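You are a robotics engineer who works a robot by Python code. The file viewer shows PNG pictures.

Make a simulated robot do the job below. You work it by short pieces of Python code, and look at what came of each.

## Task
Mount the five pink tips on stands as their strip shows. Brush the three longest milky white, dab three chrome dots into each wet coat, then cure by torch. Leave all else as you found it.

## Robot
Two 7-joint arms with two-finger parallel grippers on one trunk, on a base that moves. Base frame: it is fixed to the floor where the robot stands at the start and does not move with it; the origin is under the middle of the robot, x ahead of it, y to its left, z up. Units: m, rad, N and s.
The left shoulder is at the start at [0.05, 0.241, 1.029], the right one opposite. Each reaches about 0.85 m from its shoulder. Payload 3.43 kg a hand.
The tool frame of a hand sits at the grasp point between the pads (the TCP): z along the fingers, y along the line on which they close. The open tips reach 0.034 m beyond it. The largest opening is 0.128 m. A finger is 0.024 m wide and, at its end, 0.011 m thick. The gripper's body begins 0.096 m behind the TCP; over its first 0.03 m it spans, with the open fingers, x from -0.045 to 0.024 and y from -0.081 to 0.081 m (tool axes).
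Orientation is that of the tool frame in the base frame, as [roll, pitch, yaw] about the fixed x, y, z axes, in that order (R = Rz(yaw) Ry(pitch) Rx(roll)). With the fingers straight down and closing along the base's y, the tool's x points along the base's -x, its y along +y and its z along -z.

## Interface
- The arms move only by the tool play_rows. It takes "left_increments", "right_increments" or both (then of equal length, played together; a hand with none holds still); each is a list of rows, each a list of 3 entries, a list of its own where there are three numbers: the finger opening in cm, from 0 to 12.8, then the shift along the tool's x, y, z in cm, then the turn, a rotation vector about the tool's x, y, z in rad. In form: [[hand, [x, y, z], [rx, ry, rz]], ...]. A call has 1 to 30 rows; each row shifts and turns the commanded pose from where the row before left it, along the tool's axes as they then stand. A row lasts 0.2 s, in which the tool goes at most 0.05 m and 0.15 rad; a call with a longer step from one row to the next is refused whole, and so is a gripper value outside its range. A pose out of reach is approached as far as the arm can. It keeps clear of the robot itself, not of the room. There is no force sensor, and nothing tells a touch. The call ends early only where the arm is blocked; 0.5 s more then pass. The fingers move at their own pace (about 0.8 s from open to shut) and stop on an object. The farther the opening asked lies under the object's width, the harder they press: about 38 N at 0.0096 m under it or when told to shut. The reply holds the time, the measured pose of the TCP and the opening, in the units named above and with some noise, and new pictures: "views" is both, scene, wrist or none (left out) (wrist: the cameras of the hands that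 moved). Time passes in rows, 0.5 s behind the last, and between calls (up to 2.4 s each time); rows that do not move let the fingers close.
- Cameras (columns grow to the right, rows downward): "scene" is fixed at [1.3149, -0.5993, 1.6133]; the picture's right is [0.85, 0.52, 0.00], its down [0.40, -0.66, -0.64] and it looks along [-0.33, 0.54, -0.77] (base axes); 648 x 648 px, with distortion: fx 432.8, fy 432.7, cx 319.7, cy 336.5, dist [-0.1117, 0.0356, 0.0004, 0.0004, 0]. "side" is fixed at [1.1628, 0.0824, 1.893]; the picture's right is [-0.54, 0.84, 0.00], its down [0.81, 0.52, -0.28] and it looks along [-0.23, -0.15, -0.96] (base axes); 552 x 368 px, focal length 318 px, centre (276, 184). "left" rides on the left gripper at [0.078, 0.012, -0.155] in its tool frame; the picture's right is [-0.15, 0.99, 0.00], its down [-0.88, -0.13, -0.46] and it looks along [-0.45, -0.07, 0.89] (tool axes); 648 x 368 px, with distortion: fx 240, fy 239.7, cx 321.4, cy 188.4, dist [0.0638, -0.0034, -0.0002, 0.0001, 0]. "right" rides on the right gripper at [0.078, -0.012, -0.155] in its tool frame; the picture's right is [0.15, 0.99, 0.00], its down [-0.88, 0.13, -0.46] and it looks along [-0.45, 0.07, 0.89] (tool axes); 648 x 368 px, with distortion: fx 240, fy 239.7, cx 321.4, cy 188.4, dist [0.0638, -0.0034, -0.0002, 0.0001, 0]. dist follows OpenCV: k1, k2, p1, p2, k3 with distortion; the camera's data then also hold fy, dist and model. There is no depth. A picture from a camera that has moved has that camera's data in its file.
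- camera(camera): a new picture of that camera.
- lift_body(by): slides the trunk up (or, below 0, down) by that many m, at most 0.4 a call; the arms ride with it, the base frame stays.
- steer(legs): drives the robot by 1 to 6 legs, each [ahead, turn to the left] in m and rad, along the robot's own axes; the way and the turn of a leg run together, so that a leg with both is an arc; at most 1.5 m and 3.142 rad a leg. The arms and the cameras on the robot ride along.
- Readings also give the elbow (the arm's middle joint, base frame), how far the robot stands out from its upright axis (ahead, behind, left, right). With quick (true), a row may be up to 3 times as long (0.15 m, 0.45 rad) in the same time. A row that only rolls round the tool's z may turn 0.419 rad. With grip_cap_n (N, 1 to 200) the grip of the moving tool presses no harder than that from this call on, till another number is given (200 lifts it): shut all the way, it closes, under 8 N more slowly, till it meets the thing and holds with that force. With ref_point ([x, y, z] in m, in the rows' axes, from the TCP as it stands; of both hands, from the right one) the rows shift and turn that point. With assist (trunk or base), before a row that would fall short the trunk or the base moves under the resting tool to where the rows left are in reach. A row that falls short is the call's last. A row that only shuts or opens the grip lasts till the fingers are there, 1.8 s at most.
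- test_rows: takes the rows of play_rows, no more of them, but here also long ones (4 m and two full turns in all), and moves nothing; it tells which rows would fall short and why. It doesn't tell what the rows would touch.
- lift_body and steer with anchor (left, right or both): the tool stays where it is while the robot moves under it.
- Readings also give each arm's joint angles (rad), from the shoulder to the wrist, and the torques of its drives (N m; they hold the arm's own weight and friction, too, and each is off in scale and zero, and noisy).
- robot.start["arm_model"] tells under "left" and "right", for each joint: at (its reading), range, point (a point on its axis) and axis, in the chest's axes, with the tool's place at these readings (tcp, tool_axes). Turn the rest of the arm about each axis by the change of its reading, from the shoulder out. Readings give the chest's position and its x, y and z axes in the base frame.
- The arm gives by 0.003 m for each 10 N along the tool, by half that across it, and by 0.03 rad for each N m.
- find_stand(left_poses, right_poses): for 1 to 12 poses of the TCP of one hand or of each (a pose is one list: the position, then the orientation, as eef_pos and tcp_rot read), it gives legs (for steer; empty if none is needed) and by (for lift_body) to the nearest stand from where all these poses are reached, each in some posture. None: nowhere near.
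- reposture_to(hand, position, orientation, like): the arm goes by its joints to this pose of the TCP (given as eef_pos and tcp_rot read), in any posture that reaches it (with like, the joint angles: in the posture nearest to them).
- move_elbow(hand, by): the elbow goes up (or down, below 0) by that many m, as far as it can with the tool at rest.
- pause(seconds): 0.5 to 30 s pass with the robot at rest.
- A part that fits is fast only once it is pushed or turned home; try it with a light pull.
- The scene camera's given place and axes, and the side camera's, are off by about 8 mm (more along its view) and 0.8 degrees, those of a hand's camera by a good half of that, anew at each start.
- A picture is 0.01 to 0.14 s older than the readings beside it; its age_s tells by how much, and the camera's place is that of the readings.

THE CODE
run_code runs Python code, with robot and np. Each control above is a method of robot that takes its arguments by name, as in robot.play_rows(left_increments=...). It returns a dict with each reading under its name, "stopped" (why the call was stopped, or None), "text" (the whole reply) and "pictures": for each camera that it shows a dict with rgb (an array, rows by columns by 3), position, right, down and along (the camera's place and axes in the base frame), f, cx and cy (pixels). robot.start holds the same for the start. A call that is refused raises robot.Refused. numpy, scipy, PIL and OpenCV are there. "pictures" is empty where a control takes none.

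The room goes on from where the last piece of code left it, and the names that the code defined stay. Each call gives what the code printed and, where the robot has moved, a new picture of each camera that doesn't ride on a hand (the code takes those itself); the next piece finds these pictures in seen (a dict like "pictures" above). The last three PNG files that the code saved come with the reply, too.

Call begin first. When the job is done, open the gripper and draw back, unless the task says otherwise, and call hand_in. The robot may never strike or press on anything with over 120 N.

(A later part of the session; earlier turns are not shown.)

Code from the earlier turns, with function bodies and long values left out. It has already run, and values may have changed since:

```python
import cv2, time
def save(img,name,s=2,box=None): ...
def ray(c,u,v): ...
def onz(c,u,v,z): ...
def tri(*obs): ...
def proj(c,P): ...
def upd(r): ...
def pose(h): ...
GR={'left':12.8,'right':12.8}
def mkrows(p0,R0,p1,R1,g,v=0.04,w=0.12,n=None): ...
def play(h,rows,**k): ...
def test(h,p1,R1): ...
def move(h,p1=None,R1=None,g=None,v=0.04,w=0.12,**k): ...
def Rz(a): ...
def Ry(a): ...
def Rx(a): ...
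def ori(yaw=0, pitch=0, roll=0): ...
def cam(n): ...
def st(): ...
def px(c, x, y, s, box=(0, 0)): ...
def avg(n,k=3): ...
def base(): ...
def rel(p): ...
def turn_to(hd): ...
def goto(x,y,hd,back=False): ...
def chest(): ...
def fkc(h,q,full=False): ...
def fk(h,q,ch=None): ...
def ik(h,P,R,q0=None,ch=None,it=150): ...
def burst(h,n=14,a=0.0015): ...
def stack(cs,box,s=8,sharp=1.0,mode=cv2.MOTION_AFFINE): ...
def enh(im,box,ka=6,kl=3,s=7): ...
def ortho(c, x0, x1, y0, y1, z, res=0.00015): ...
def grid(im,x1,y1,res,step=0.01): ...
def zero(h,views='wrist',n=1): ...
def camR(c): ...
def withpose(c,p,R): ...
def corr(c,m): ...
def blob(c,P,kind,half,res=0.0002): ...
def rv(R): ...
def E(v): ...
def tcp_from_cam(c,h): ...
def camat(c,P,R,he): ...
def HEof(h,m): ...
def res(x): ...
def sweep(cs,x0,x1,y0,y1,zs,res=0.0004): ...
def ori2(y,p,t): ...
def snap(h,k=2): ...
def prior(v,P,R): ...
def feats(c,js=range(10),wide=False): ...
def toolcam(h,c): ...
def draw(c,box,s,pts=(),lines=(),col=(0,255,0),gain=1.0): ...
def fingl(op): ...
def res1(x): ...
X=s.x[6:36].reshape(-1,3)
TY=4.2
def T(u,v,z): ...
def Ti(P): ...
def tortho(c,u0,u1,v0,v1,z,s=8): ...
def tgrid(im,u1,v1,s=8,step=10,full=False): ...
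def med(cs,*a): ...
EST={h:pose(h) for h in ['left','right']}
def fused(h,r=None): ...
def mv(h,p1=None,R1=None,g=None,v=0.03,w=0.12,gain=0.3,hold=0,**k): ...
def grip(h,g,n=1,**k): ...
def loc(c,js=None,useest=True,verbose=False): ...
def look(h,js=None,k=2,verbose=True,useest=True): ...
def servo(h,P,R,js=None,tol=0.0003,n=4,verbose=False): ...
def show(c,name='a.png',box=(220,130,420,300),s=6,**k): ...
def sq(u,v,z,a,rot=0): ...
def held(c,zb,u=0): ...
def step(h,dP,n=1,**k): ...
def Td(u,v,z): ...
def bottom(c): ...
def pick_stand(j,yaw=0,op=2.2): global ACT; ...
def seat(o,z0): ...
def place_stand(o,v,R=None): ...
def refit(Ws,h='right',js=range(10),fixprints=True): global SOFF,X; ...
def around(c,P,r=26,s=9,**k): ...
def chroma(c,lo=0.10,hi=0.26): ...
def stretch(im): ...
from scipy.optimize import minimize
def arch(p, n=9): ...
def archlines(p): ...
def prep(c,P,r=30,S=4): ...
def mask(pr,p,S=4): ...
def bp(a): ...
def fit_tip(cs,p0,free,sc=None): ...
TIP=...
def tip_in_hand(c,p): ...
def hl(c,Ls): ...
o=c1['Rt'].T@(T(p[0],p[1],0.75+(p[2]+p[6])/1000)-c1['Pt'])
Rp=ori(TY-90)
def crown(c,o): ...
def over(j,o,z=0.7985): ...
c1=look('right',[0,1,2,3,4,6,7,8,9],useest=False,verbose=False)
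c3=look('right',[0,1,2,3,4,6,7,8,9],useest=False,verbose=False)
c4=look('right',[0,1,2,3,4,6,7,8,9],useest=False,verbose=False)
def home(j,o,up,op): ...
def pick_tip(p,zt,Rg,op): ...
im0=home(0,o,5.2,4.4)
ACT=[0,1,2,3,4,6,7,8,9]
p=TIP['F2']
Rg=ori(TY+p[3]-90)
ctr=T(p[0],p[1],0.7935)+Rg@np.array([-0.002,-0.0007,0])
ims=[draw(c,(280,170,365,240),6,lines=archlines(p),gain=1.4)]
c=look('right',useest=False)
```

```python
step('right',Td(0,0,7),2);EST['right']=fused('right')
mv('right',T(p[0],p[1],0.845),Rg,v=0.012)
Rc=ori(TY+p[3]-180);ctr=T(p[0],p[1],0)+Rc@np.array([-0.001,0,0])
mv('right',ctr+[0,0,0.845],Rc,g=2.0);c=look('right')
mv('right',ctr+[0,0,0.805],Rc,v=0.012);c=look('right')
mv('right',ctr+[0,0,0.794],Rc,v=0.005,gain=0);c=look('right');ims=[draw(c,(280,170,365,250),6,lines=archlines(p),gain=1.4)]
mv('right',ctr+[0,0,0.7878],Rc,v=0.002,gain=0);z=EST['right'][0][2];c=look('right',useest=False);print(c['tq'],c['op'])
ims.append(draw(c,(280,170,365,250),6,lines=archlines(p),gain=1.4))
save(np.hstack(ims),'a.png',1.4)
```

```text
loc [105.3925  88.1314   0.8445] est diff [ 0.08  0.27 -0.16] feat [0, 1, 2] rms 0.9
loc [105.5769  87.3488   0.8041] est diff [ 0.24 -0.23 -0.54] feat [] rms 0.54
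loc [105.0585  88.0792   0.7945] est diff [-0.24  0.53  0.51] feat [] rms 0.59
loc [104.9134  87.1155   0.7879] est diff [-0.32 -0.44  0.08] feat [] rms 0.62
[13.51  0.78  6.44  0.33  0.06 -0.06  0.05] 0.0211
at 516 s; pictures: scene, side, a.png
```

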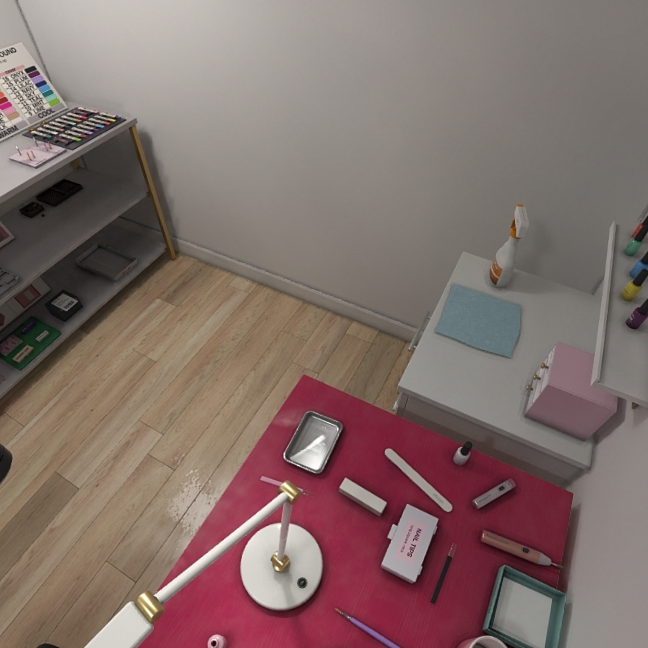

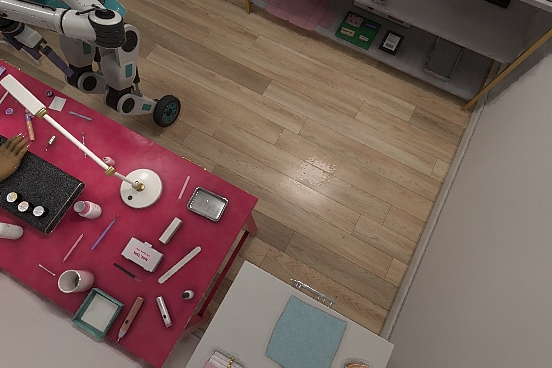

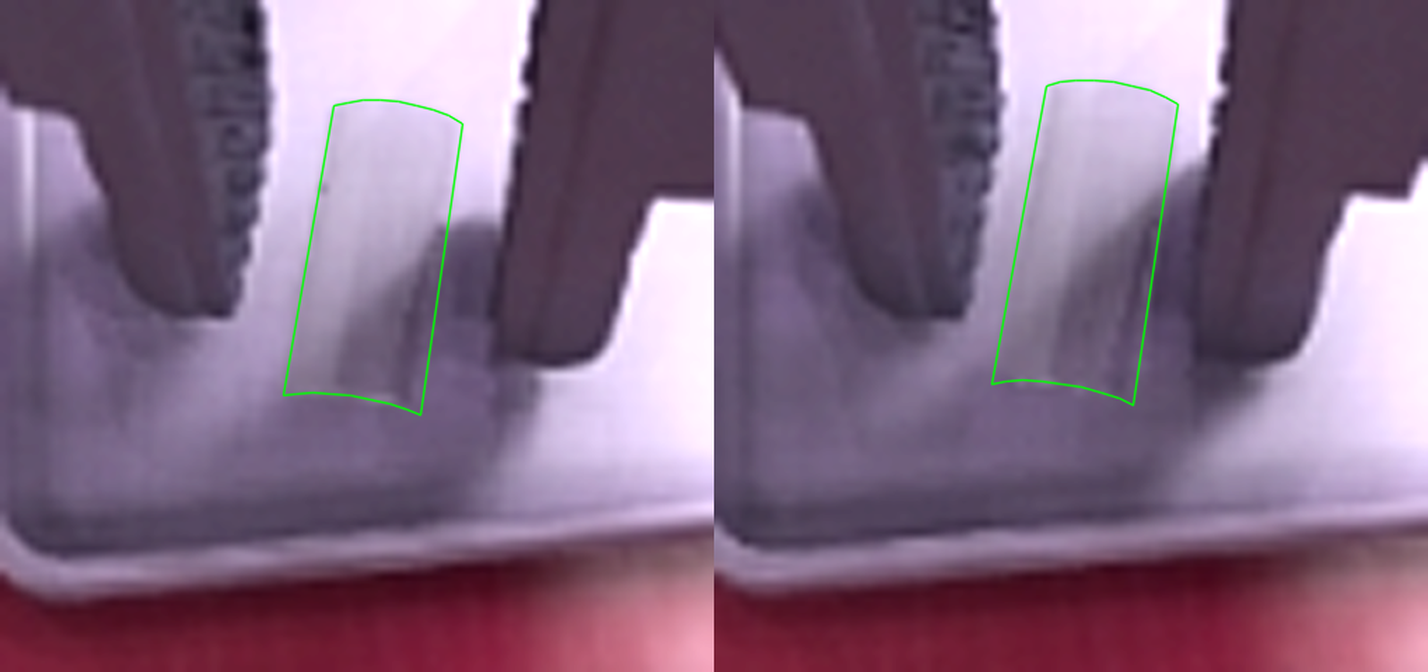

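```python
step('right',Td(0,0,-0.5))
print(grip('right',0,grip_cap_n=4))
c1=look('right',useest=False);Ls=tip_in_hand(c1,p)
step('right',Rc@np.array([-0.025,0,0])+[0,0,0.0012],6)
c2=look('right',useest=False);print(c2['op'],c2['tq'])
save(np.hstack([draw(c,(280,170,365,250),8,lines=hl(c,Ls),gain=1.3) for c in(c1,c2)]),'a.png',1)
```

```text
0.013
loc [104.9801  87.2589   0.7879] est diff [0.06 0.15 0.56] feat [] rms 0.57
loc [99.3993 62.3721  0.7891] est diff [ 0.43 -0.58 -0.01] feat [] rms 0.57
0.01 [11.35  1.42  5.04  0.15 -0.12  0.18  0.09]
at 521 s; pictures: scene, side, a.png
```

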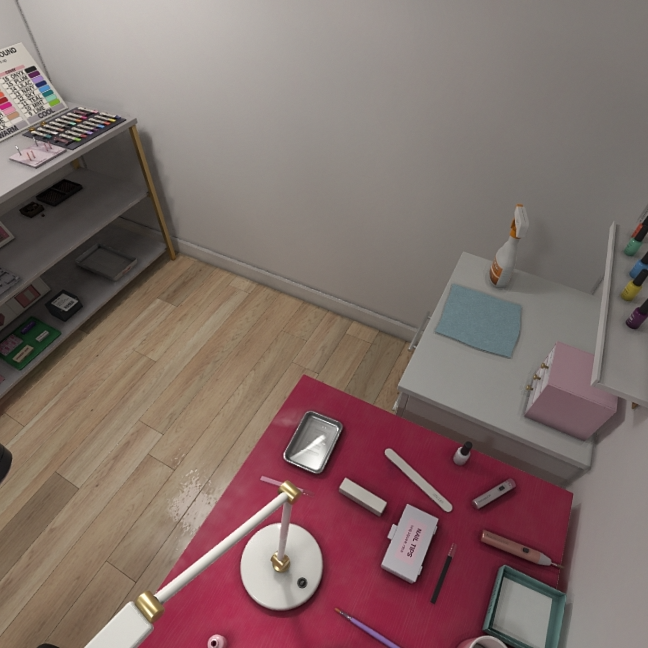

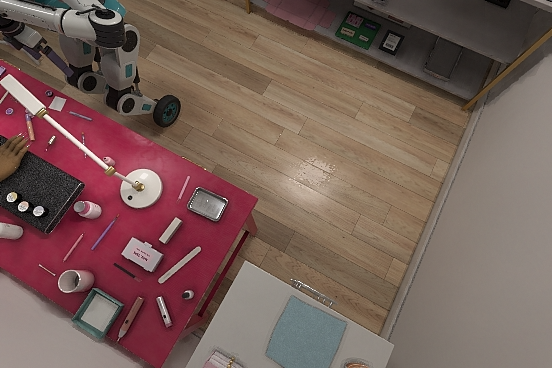

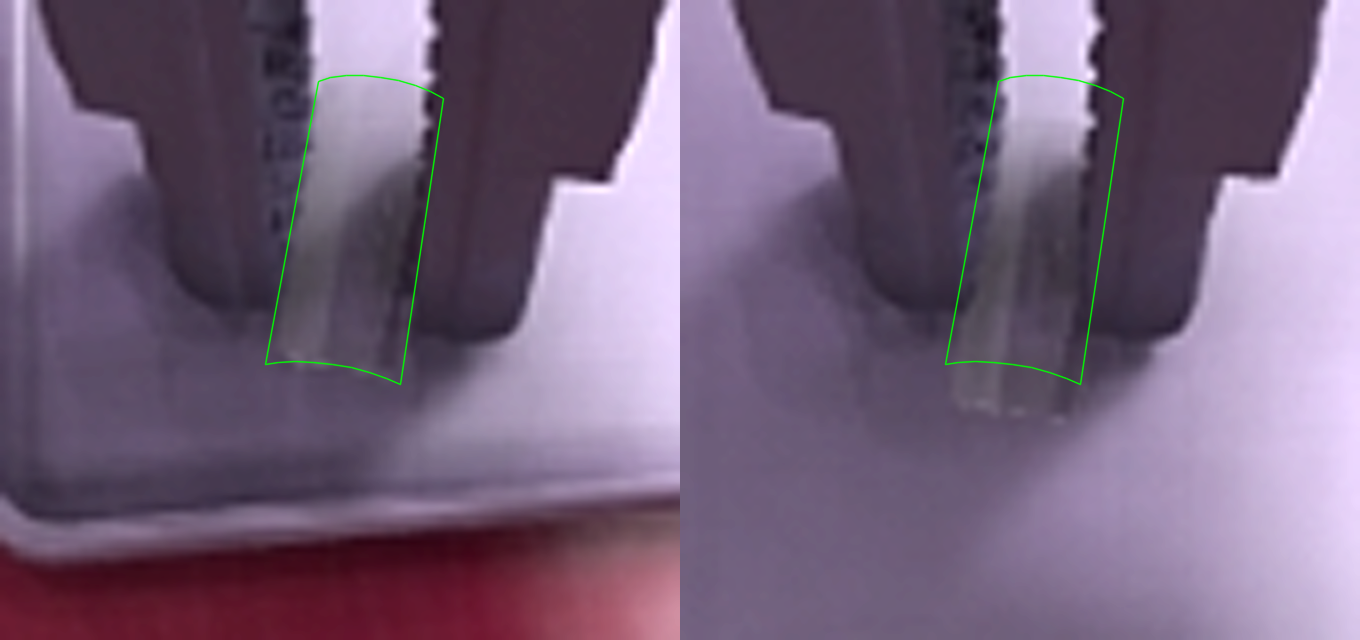

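```python
grip('right',2.2)
mv('right',np.r_[EST['right'][0][:2],0.83],None,v=0.012,g=2.2)
GR['right']=7
Wt=[]
for pp,y in [((100,60,0.835),-103),((100,68,0.835),-60),((90,68,0.835),-14)]:
    mv('right',T(*pp),ori(TY+y));Wt.append(look('right',k=4))
p0=TIP['F2'].copy();p0[:2]=[100.5,68]
p,n,sc_=fit_tip(Wt,p0,[0,1,3]);print(p,n,sc_);TIP['F2']=p
def tipviews(cs,p,r=28,s=7):
    row=[];P=T(p[0],p[1],0.752+p[2]/1000)
    for c in cs:
        a=stretch(around(c,P,r,s));b=around(c,P,r,s,lines=archlines(p),col=(255,0,0));m=(b[...,0]>200)&(b[...,1]<90);a[m]=(255,0,0);row.append(a)
    return np.hstack(row)
save(tipviews(Wt,p),'a.png',1)
Rg=ori(TY+p[3]-90)
c,ims=pick_tip(p,0.7885,Rg,4.1);save(ims[0],'b.png',1.4)
```

```text
loc [99.9649 58.6868  0.8337] est diff [ 0.06 -1.32 -0.88] feat [0, 1] rms 0.66
loc [99.9342 69.9857  0.836 ] est diff [-0.25  1.29  0.64] feat [0, 1, 2, 3, 4, 9] rms 0.85
loc [90.2988 67.4099  0.8356] est diff [ 0.21 -0.49  0.34] feat [3, 6, 9] rms 0.78
[101.1935  69.2089   4.8     84.0323  33.      14.       3.2   ] 3 0.034616818030675255
loc [101.137   69.0237   0.855 ] est diff [-0.14 -0.33 -0.09] feat [9] rms 0.7
loc [100.9475  69.8298   0.8036] est diff [-0.29  0.35 -0.7 ] feat [] rms 0.64
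loc [100.2522  69.5701   0.7938] est diff [-0.97  0.29  0.29] feat [6, 7] rms 1.03
at 535 s; pictures: scene, side, a.png, b.png
```

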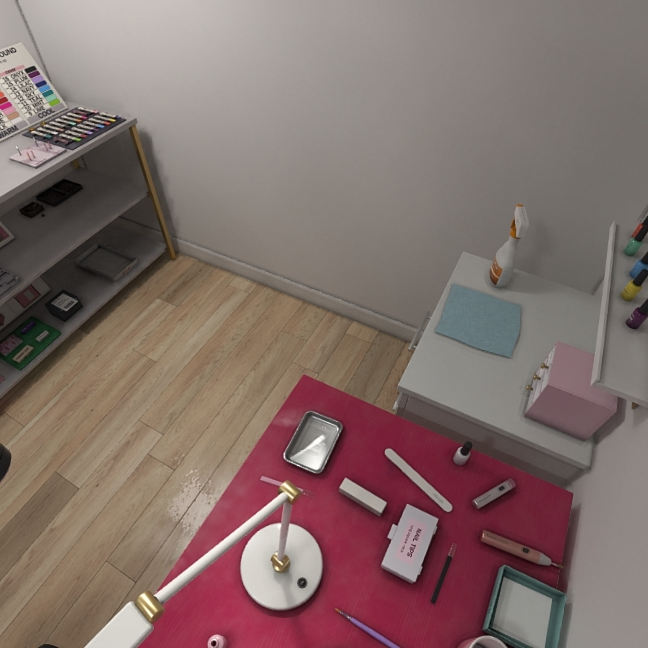

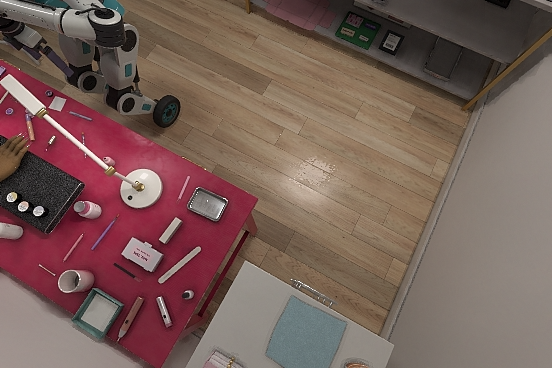

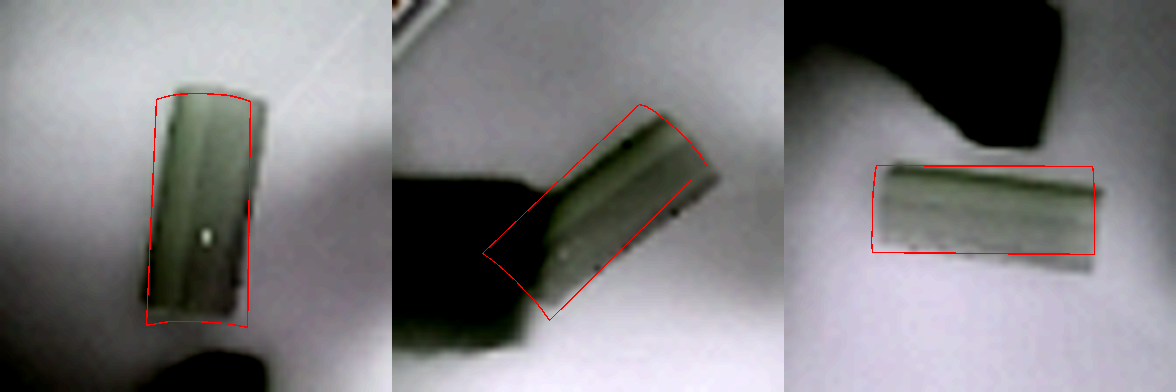

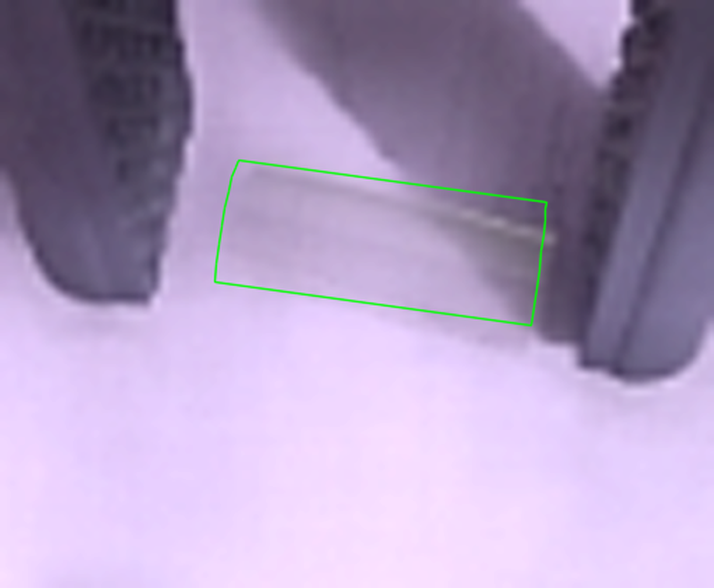

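```python
def fingermask(c,grow=0.0025):
    op=c['op'];m=np.zeros((368,648),np.uint8);tc=toolcam(c['h'],c)
    for sg in(-1,1):
        for z0,z1,t in[(0.005,0.034,0.011),(-0.095,0.01,0.022)]:
            P=np.array([[x,sg*(op/2+y),z] for x in(-0.012-grow,0.012+grow) for y in(-grow*0.3,t+grow) for z in(z0,z1+grow)])
            cv2.fillConvexPoly(m,cv2.convexHull(np.round(proj(tc,P)).astype(np.int32)),1)
    return m
def fit_tip(cs,p0,free):
    p0=np.array(p0,float);prs=[x for c in cs if (x:=prep(c,T(p0[0],p0[1],0.752+p0[2]/1000))) is not None];ks=[]
    for c,x0,y0,k in prs:
        fm=cv2.copyMakeBorder(fingermask(c),40,40,40,40,cv2.BORDER_REPLICATE)[y0+40:y0+100,x0+40:x0+100]
        w=1-fm.astype(np.float32);g=lambda a,s:cv2.GaussianBlur(a*w,(0,0),s)/(cv2.GaussianBlur(w,(0,0),s)+1e-4)
        ks.append((g(k,0.8)-g(k,2.5))*w)
    def f(x):
        p=p0.copy();p[free]+=x;t=0
        for pr,k in zip(prs,ks):
            m=bp(cv2.GaussianBlur(mask(pr,p),(0,0),0.6));t+=(m*k).sum()/np.sqrt((m*m).sum()+1e-9)
        return -t
    s=minimize(f,np.zeros(len(free)),method='Nelder-Mead',options=dict(initial_simplex=np.vstack([np.zeros(len(free)),np.eye(len(free))*0.8]),xatol=0.03,fatol=1e-5,maxfev=900))
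    p=p0.copy();p[free]+=s.x;return p,len(prs),-s.fun/len(prs)
p0=np.array([99.8,68.2,4.8,77.5,32.5,13.8,3.2])
p,n,sc_=fit_tip(Wt+[c],p0,[0,1,3]);print(p,n,sc_);TIP['F2']=p
Rg=ori(TY+p[3]-90)
mv('right',T(p[0],p[1],0.7935),Rg,gain=0);c=look('right')
mv('right',T(p[0],p[1],0.7882),Rg,v=0.002,gain=0);c0=look('right');print(c0['tq'])
save(tipviews(Wt+[c0],p),'a.png',1)
```

```text
[100.1599  68.6197   4.8     78.3326  32.5     13.8      3.2   ] 4 0.06672435253858566
loc [100.5012  68.754    0.794 ] est diff [0.33 0.16 0.49] feat [8, 9] rms 0.68
loc [101.0113  68.3939   0.7885] est diff [ 0.87 -0.16  0.26] feat [8] rms 0.51
[13.02  1.4   6.26  0.53  0.1  -0.04  0.05]
at 538 s; pictures: scene, side, a.png
```

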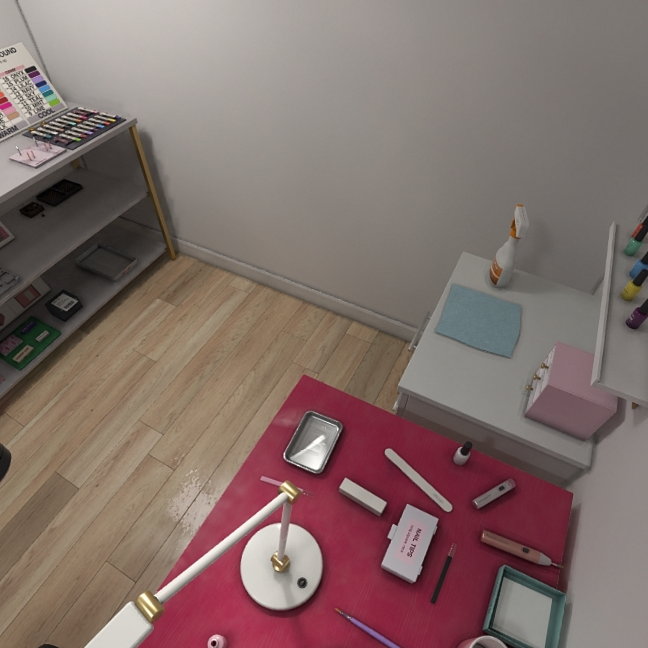

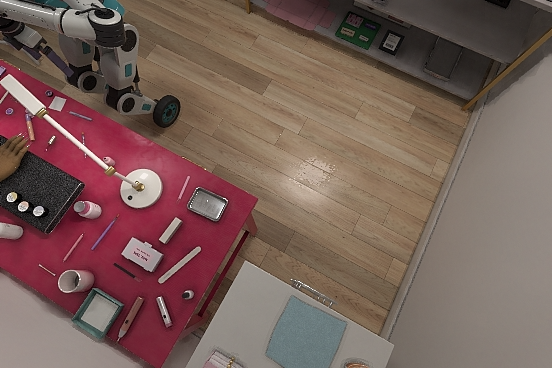

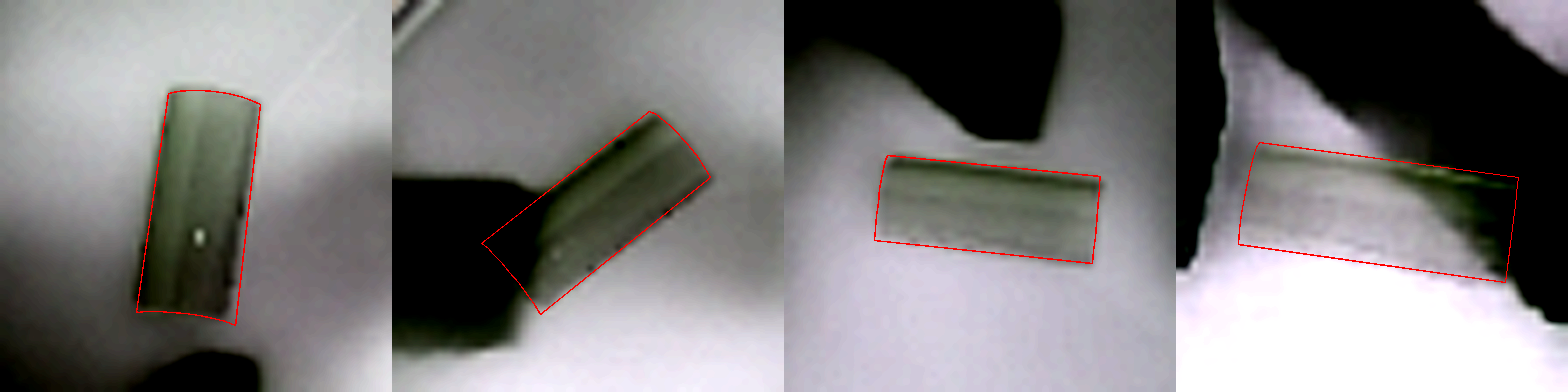

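```python
def pinch(p,Rg):
    print('op',grip('right',0,grip_cap_n=6))
    c1=look('right');Ls=tip_in_hand(c1,p);o=c1['Rt'].T@(T(p[0],p[1],0.75+(p[2]+p[6])/1000)-c1['Pt']);print('crown in hand',o);o[1]=0
    P=c1['Pt']
    mv('right',P+[0,0,0.012],Rg,v=0.004,gain=0);mv('right',P*[1,1,0]+[0,0,0.855],Rg,v=0.015);c3=look('right');print('op',c3['op'])
    return o,Ls,[draw(c,(280,170,365,240),6,lines=hl(c,Ls),gain=1.4) for c in(c1,c3)]
o,Ls,ims=pinch(p,Rg)
c=over(1,o,0.7995);print(c['tq'])
ims.append(draw(c,(280,170,365,240),6,lines=hl(c,Ls),gain=1.3))
save(np.hstack(ims),'a.png',1)
```

```text
op 0.0317
loc [101.1947  68.2887   0.7884] est diff [ 0.19 -0.09 -0.04] feat [8, 9] rms 0.92
crown in hand [0.0009 0.0002 0.0304]
loc [100.3394  67.2715   0.8532] est diff [-0.63 -0.85 -1.3 ] feat [9] rms 0.76
op 0.0317
loc [-0.2209 28.4182  0.8562] est diff [-1.16  0.02  0.78] feat [0, 1, 8] rms 0.93
loc [ 2.3116 28.4122  0.8378] est diff [ 1.24  0.21 -0.07] feat [0, 1, 8, 9] rms 1.4
 c [-0.3118  0.3952 -0.0003] [0, 8, 9]
[10.24  1.33  6.03  0.87  0.08 -0.06  0.08]
at 549 s; pictures: scene, side, a.png
```

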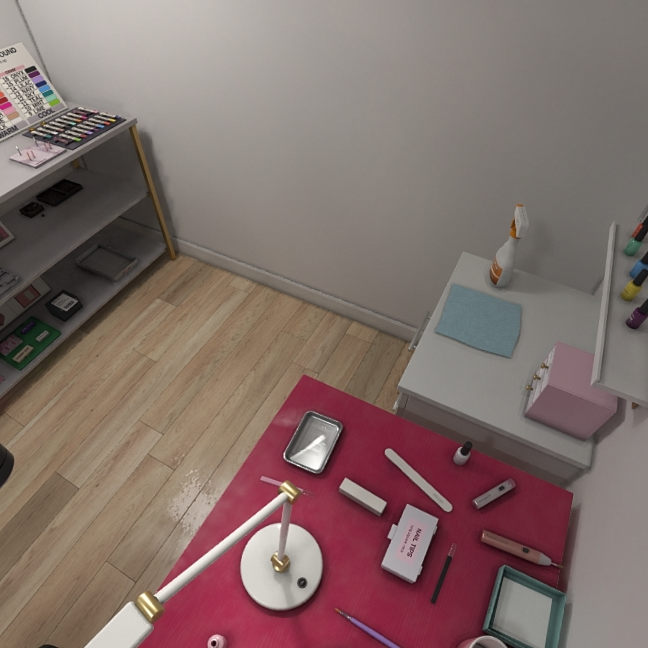

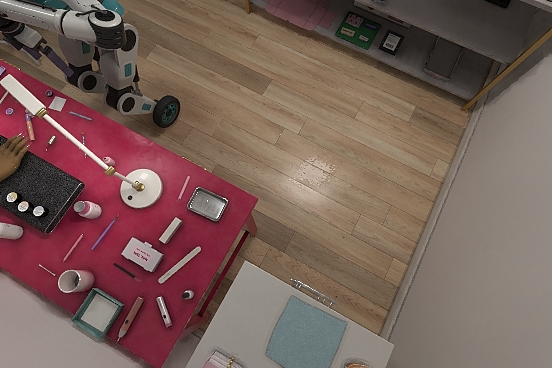

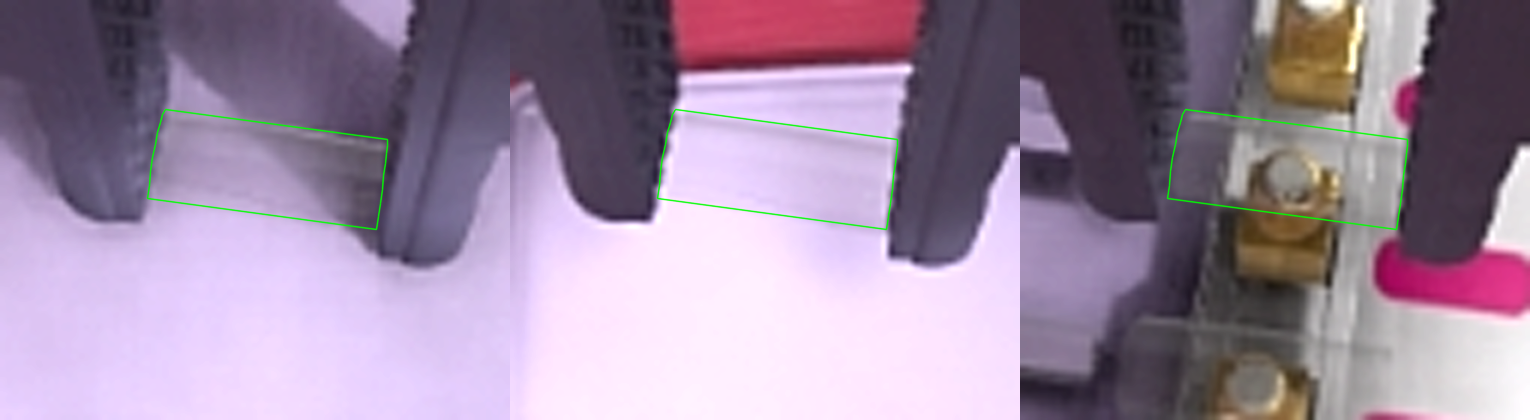

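```python
def press(j,o,c):
    js=[k for k in ACT if k!=5+j];z0=crown(c,o)[2]
    grip('right',0,grip_cap_n=12)
    step('right',Td(0,0,(0.7955-z0)*1000),3);step('right',Td(0,0,-4.2),3);zero('right','none',7)
    c1=look('right',js,useest=False,verbose=False);print(' press',crown(c1,o),c1['tq'])
    step('right',Td(0,0,4.2+4.5),6)
    c2=look('right',js,useest=False,verbose=False);print(' pull',crown(c2,o),c2['tq'])
    return [draw(c,(295,180,355,235),8,gain=1.3) for c in(c1,c2)]
ims=press(1,o,c)
im=home(1,o,4.5,4.1);ACT=[0,1,2,3,4,7,8,9]
ims.append(cv2.resize(im,(534,440)));save(np.hstack(ims),'a.png',1)
p=TIP['R1'];Rg=Rp
c,ims=pick_tip(p,0.7945,Rg,3.8);save(np.hstack([ims[0],cv2.resize(tipviews([c],p),(420,420))]),'b.png',1.4)
```

```text
press [ 0.8557 30.2202  0.7952] [ 8.47  1.39  4.6  -0.38 -0.4  -0.23  0.1 ]
 pull [ 0.7936 29.9824  0.8005] [10.61  1.28  6.33  0.8  -0.02 -0.2   0.05]
 home [ 0.9229 29.8633  0.7956] [ 9.44  0.41  5.14  0.6   0.   -0.21  0.08]
loc [39.316  88.1193  0.8563] est diff [-0.73 -0.53  1.22] feat [0] rms 1.27
  off target right [ 1.8  1.1 -2.5] [ 0.004 -0.002 -0.004] 
loc [40.5462 88.529   0.8085] est diff [-1.5  -0.89  0.53] feat [0] rms 0.99
  off target right [2.  1.5 1.7] [ 0.004 -0.002 -0.003] 
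loc [40.8569 88.0229  0.8021] est diff [-1.36 -1.74  0.87] feat [0] rms 1.24
at 565 s; pictures: scene, side, a.png, b.png
```

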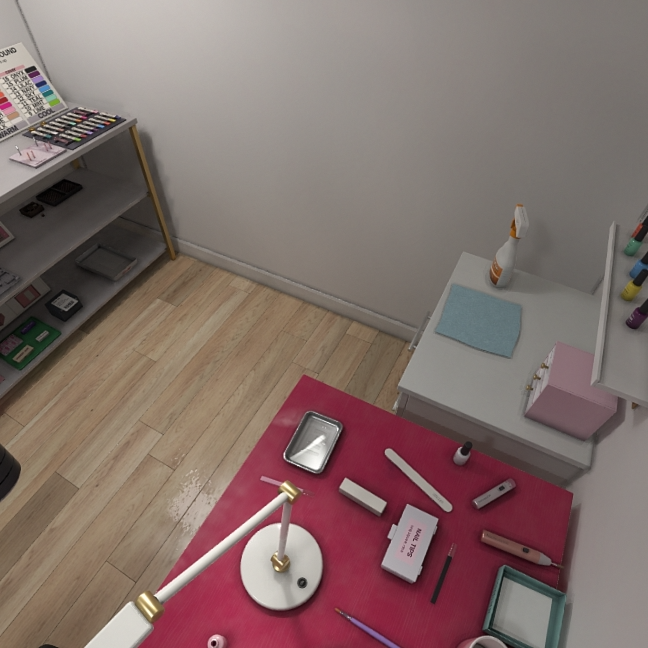

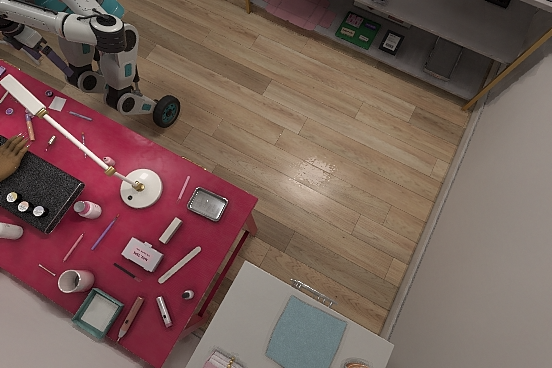

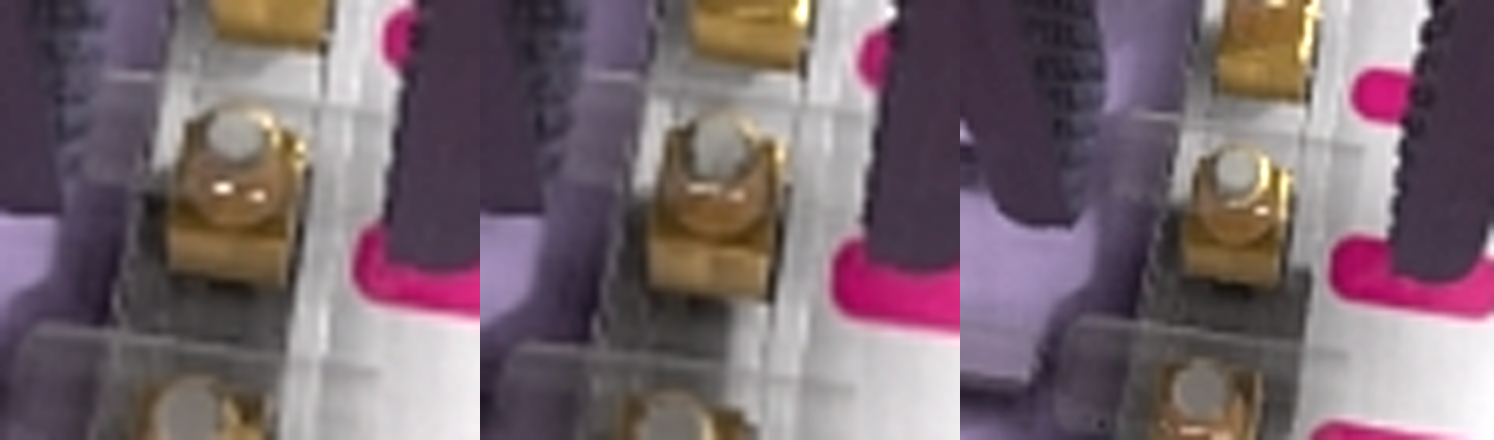

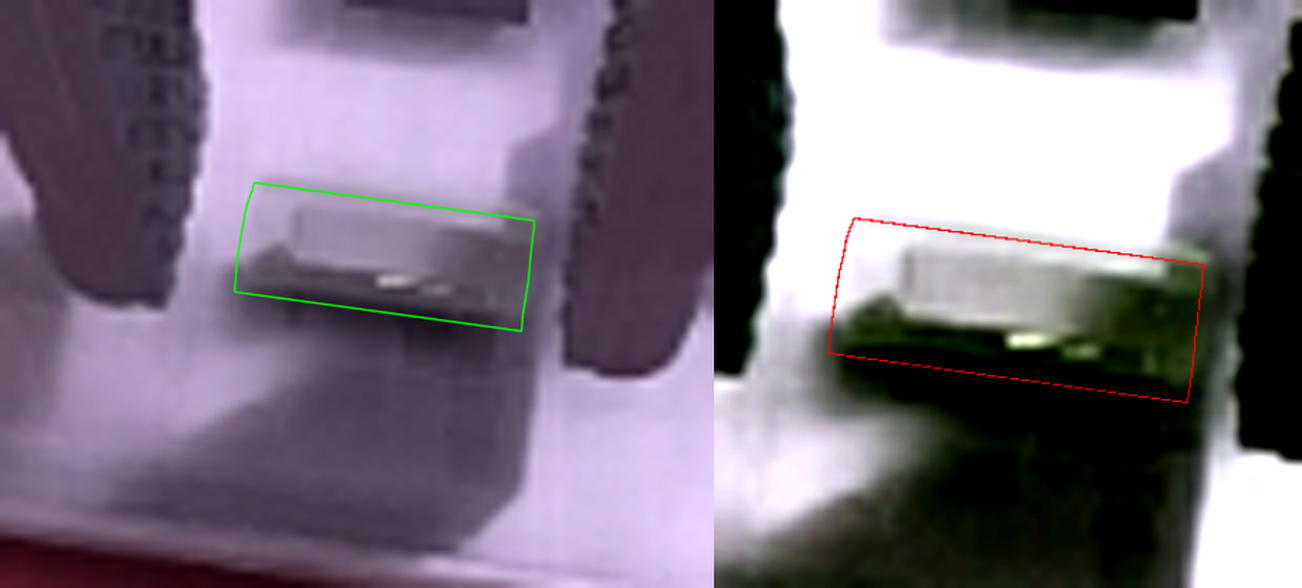

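```python
step('right',Td(0,0,8),2);EST['right']=fused('right')
mv('right',T(p[0]+0.3,p[1]+3.5,0.808),Rg,g=3.55,v=0.005,hold=4);c=look('right',[])
mv('right',T(p[0]+0.3,p[1]+3.5,0.8035),Rg,v=0.003,gain=0);c=look('right',[]);print(c['tq'],c['op'])
p1,n,sc_=fit_tip([c],p,[0,1]);print(p1,sc_)
save(np.hstack([draw(c,(280,170,365,240),6,lines=archlines(p),gain=1.4),cv2.resize(tipviews([c],p1),(420,420))]),'a.png',1.4)
```

```text
loc [40.8954 91.8777  0.8076] est diff [ 0.5  -0.13 -0.31] feat [] rms 0.76
loc [40.1517 90.934   0.8047] est diff [-0.28 -0.89  1.2 ] feat [] rms 1.01
[12.03  1.1   6.25  1.06  0.09 -0.08  0.05] 0.0363
[40.543  87.1749 12.      0.     30.     12.4     2.9   ] 0.27130135893821716
at 569 s; pictures: scene, side, a.png
```

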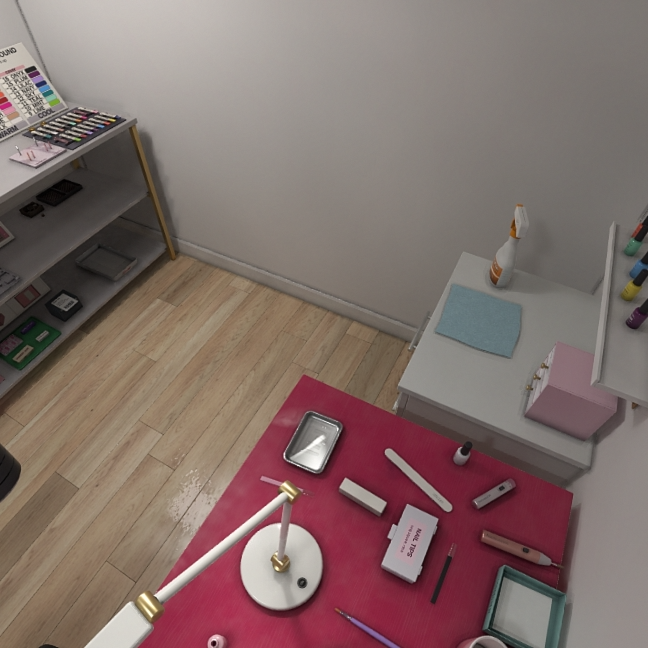

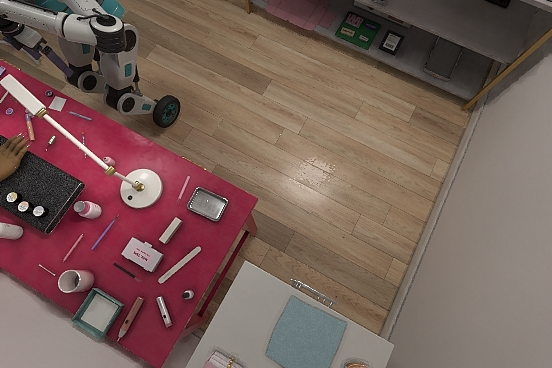

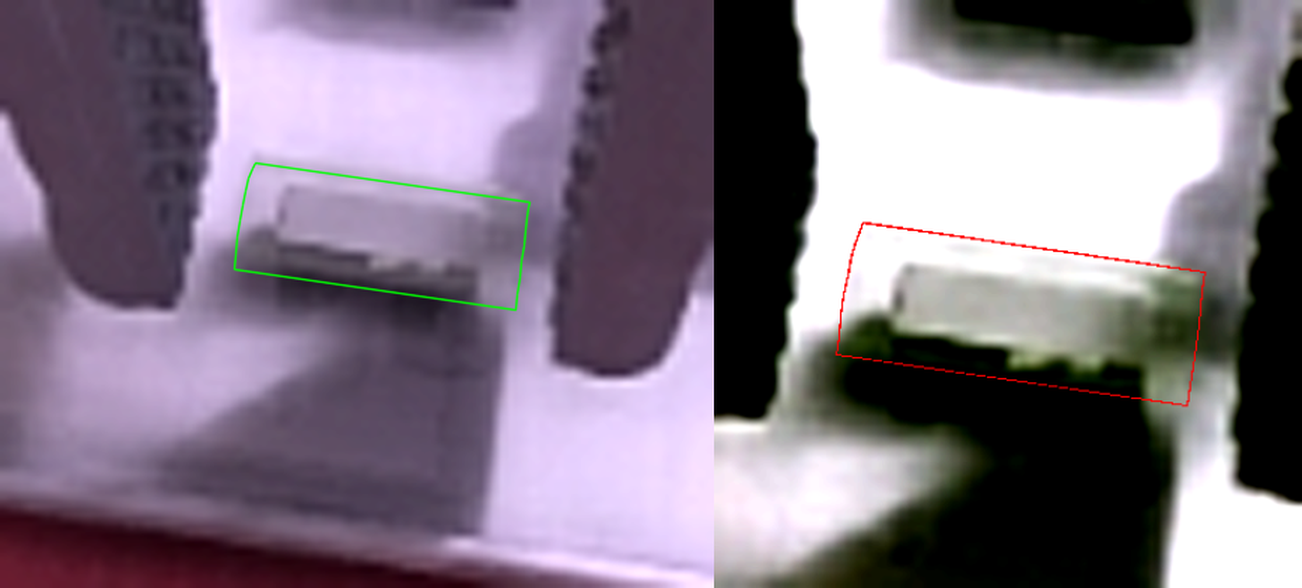

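```python
mv('right',T(p[0]+0.3,p[1]+4,0.7945),Rg,v=0.003,gain=0);c=look('right',[]);print(c['tq'])
assert c['Pt'][2]<0.7965
ACT0=ACT;ACT=[]
o,Ls,ims=pinch(p,Rg)
ACT=ACT0
# fresh look at the strip
W2=[]
for pp,y in [((10,0,0.865),-90),((10,0,0.865),-45),((20,0,0.865),0)]:
    mv('right',T(*pp),ori(TY+y));W2.append(snap('right'))
_=refit(W2)
save(np.hstack(ims),'a.png',1)
```

```text
loc [41.744  92.5816  0.7946] est diff [1.22 0.37 0.08] feat [] rms 1.1
[12.38  1.39  6.2   1.1   0.09 -0.03  0.06]
op 0.029
loc [41.966  92.6261  0.7947] est diff [0.22 0.06 0.09] feat [] rms 0.86
crown in hand [-0.0043 -0.0016  0.0298]
loc [40.9802 93.1091  0.8533] est diff [-0.62  0.11 -1.16] feat [] rms 0.6
op 0.029
strip shift [0.8112 0.4774 0.    ] -0.3316986428206748 nobs 18
[[-26.6847  60.1057   0.7596]
 [-25.6091  30.1282   0.7598]
 [-24.3763   0.1012   0.7597]
 [-23.2602 -29.9333   0.7596]
 [-22.1485 -59.9622   0.7595]
 [  2.3392  60.3653   0.7925]
 [  1.9274  30.2023   0.7939]
 [  1.5937  -0.5007   0.7936]
 [  1.2411 -30.2355   0.7933]
 [  1.6894 -59.9753   0.7928]]
at 582 s; pictures: scene, side, a.png
```

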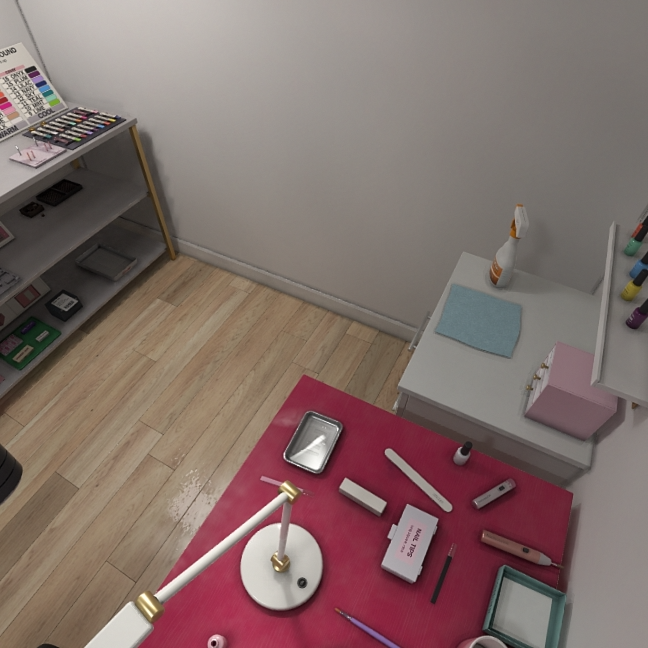

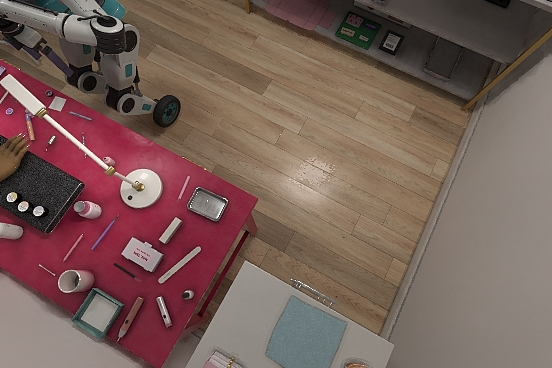

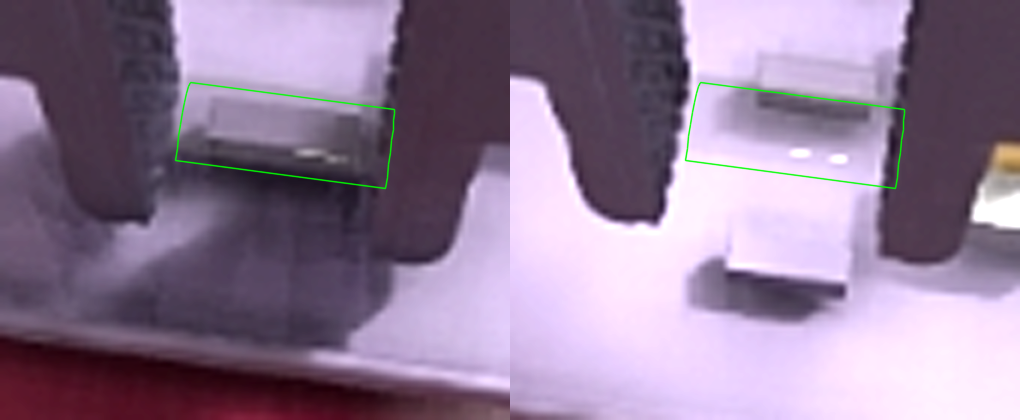

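```python
Ls=[L-[0,np.mean([Ls[0][:,1].mean(),Ls[1][:,1].mean()]),0] for L in Ls]
ACT=[0,1,2,3,4,7,8,9]
c=over(2,o,0.7995);print(c['tq'])
save(np.hstack([draw(c,(285,170,365,240),9,lines=hl(c,Ls),gain=1.3),draw(c,(285,170,365,240),9,gain=1.3)]),'a.png',1)
```

```text
loc [0.5531 4.3146 0.856 ] est diff [-0.66  0.13  0.93] feat [0, 1, 2] rms 1.08
loc [1.9014 4.0404 0.8373] est diff [0.29 0.27 0.02] feat [0, 1, 8, 9] rms 2.52
 c [ 1.1622 -0.5493  0.    ] [1, 8]
 c [-0.0736 -0.1127 -0.0003] [1, 8, 9]
[10.14  0.83  6.11  0.56  0.09 -0.07  0.04]
at 589 s; pictures: scene, side, a.png
```

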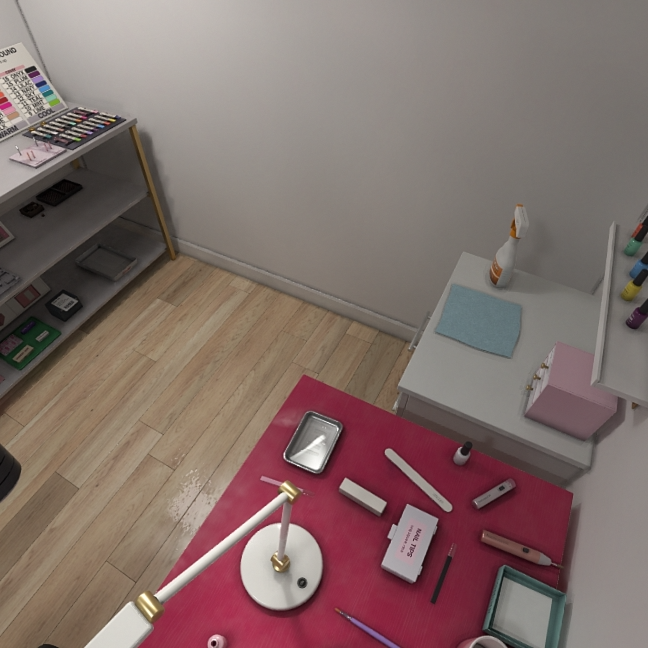

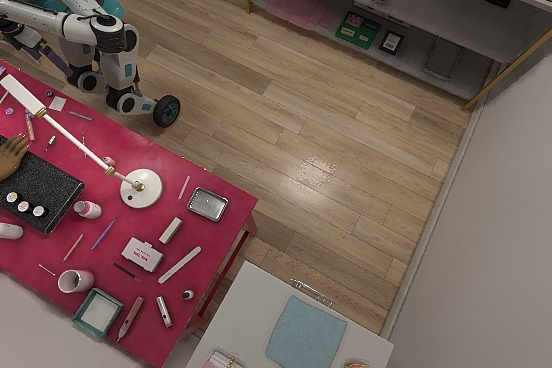

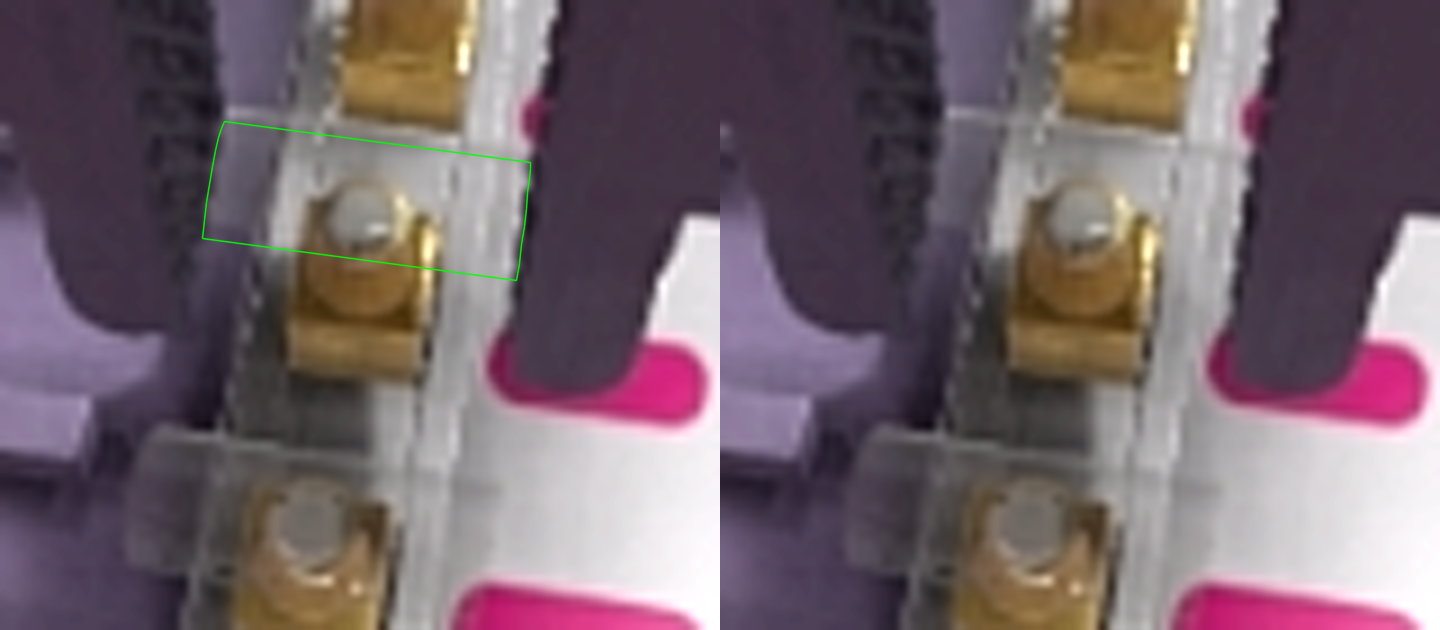

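```python
o[0]-=0.0017;Ls=[L-[0.0017,0,0] for L in Ls]
step('right',Td(0,1.7,0),2);c=look('right',[1,8,9]);print(crown(c,o),Ti(X[7]))
save(np.hstack([draw(c,(285,170,365,240),9,lines=hl(c,Ls),gain=1.3),draw(c,(285,170,365,240),9,gain=1.3)]),'b.png',1)
if abs(crown(c,o)[1]-Ti(X[7])[1])<0.8:
    ims=press(2,o,c)
    im=home(2,o,4.5,3.8);ACT=[0,1,2,3,4,8,9]
    ims.append(cv2.resize(im,(534,440)));save(np.hstack(ims),'a.png',1)
```

```text
loc [1.147  4.5526 0.8287] est diff [-0.32 -0.89 -0.27] feat [1, 8, 9] rms 0.98
[ 1.1128 -1.4766  0.7989] [ 1.5937 -0.5007  0.7936]
at 590 s; pictures: scene, side, b.png
```

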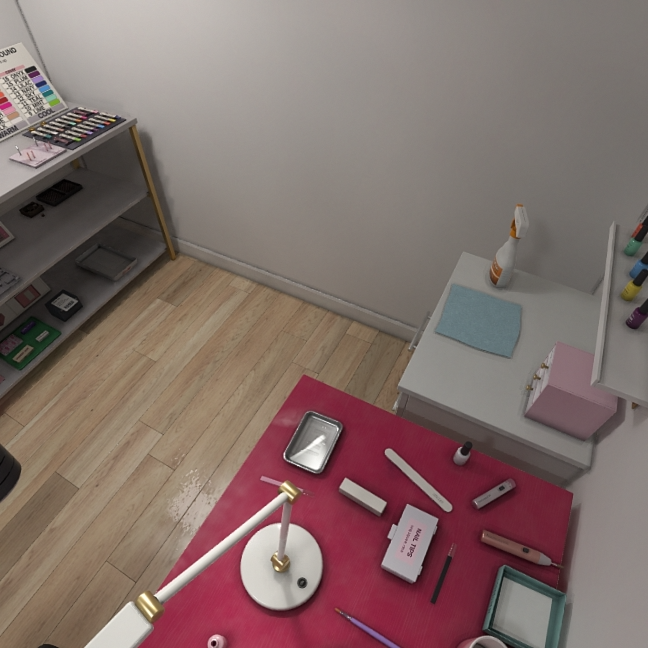

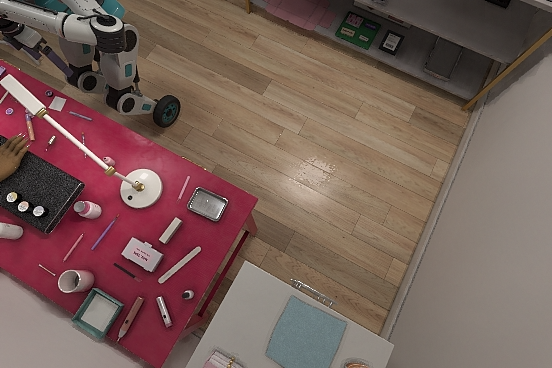

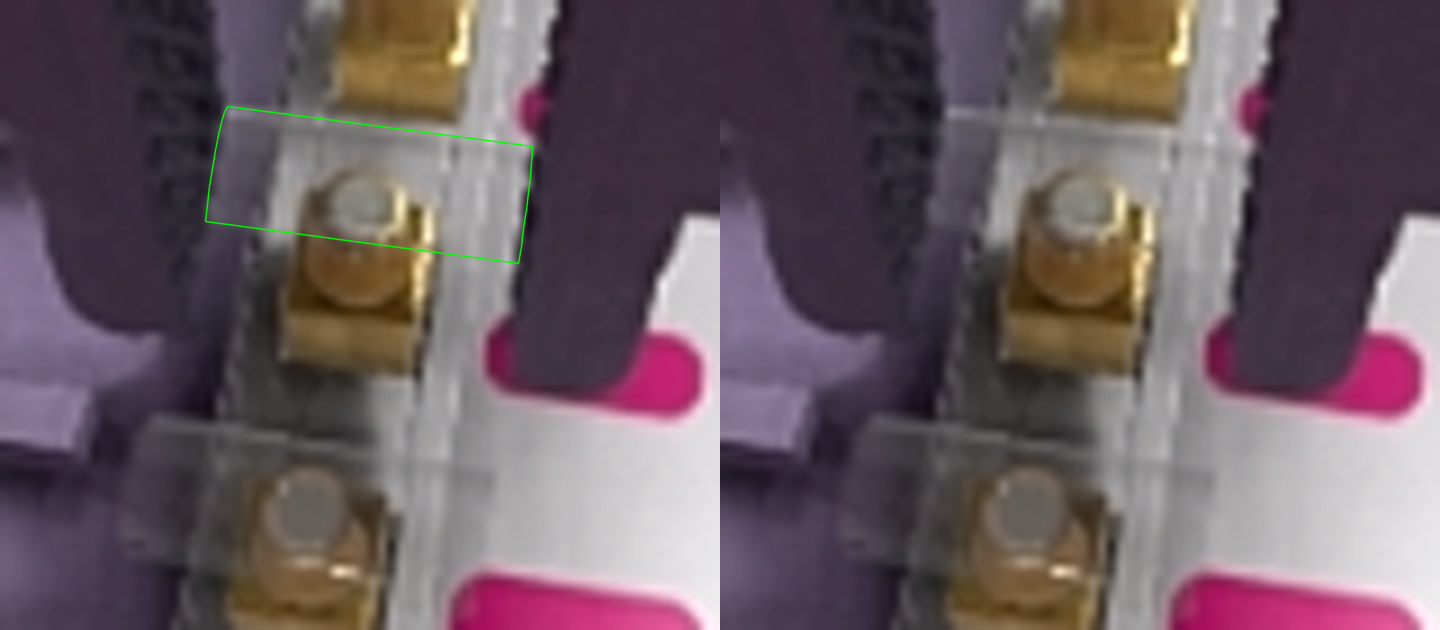

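```python
ACT=[1,8,9]
step('right',Td(0.3,1.1,-0.5),2);c=look('right');print(crown(c,o),Ti(X[7]))
if abs(crown(c,o)[1]-Ti(X[7])[1])<0.8:
    ims=press(2,o,c)
    im=home(2,o,4.5,3.8);ACT=[0,1,2,3,4,8,9]
    ims.append(cv2.resize(im,(534,440)));save(np.hstack(ims),'a.png',1)
```

```text
loc [1.5282 6.0074 0.8289] est diff [0.06 0.36 0.71] feat [1, 8, 9] rms 0.63
[ 1.5251 -0.0285  0.7991] [ 1.5937 -0.5007  0.7936]
 press [ 1.8057 -0.3621  0.7931] [ 8.61  1.2   4.83  0.83  0.12 -0.22  0.03]
 pull [ 2.8122 -0.4517  0.8   ] [ 9.81  1.31  6.2   0.86  0.06 -0.13  0.07]
 home [ 1.757  -0.8651  0.7936] [ 9.48  1.35  5.23  0.8   0.09 -0.08  0.07]
at 602 s; pictures: scene, side, a.png
```

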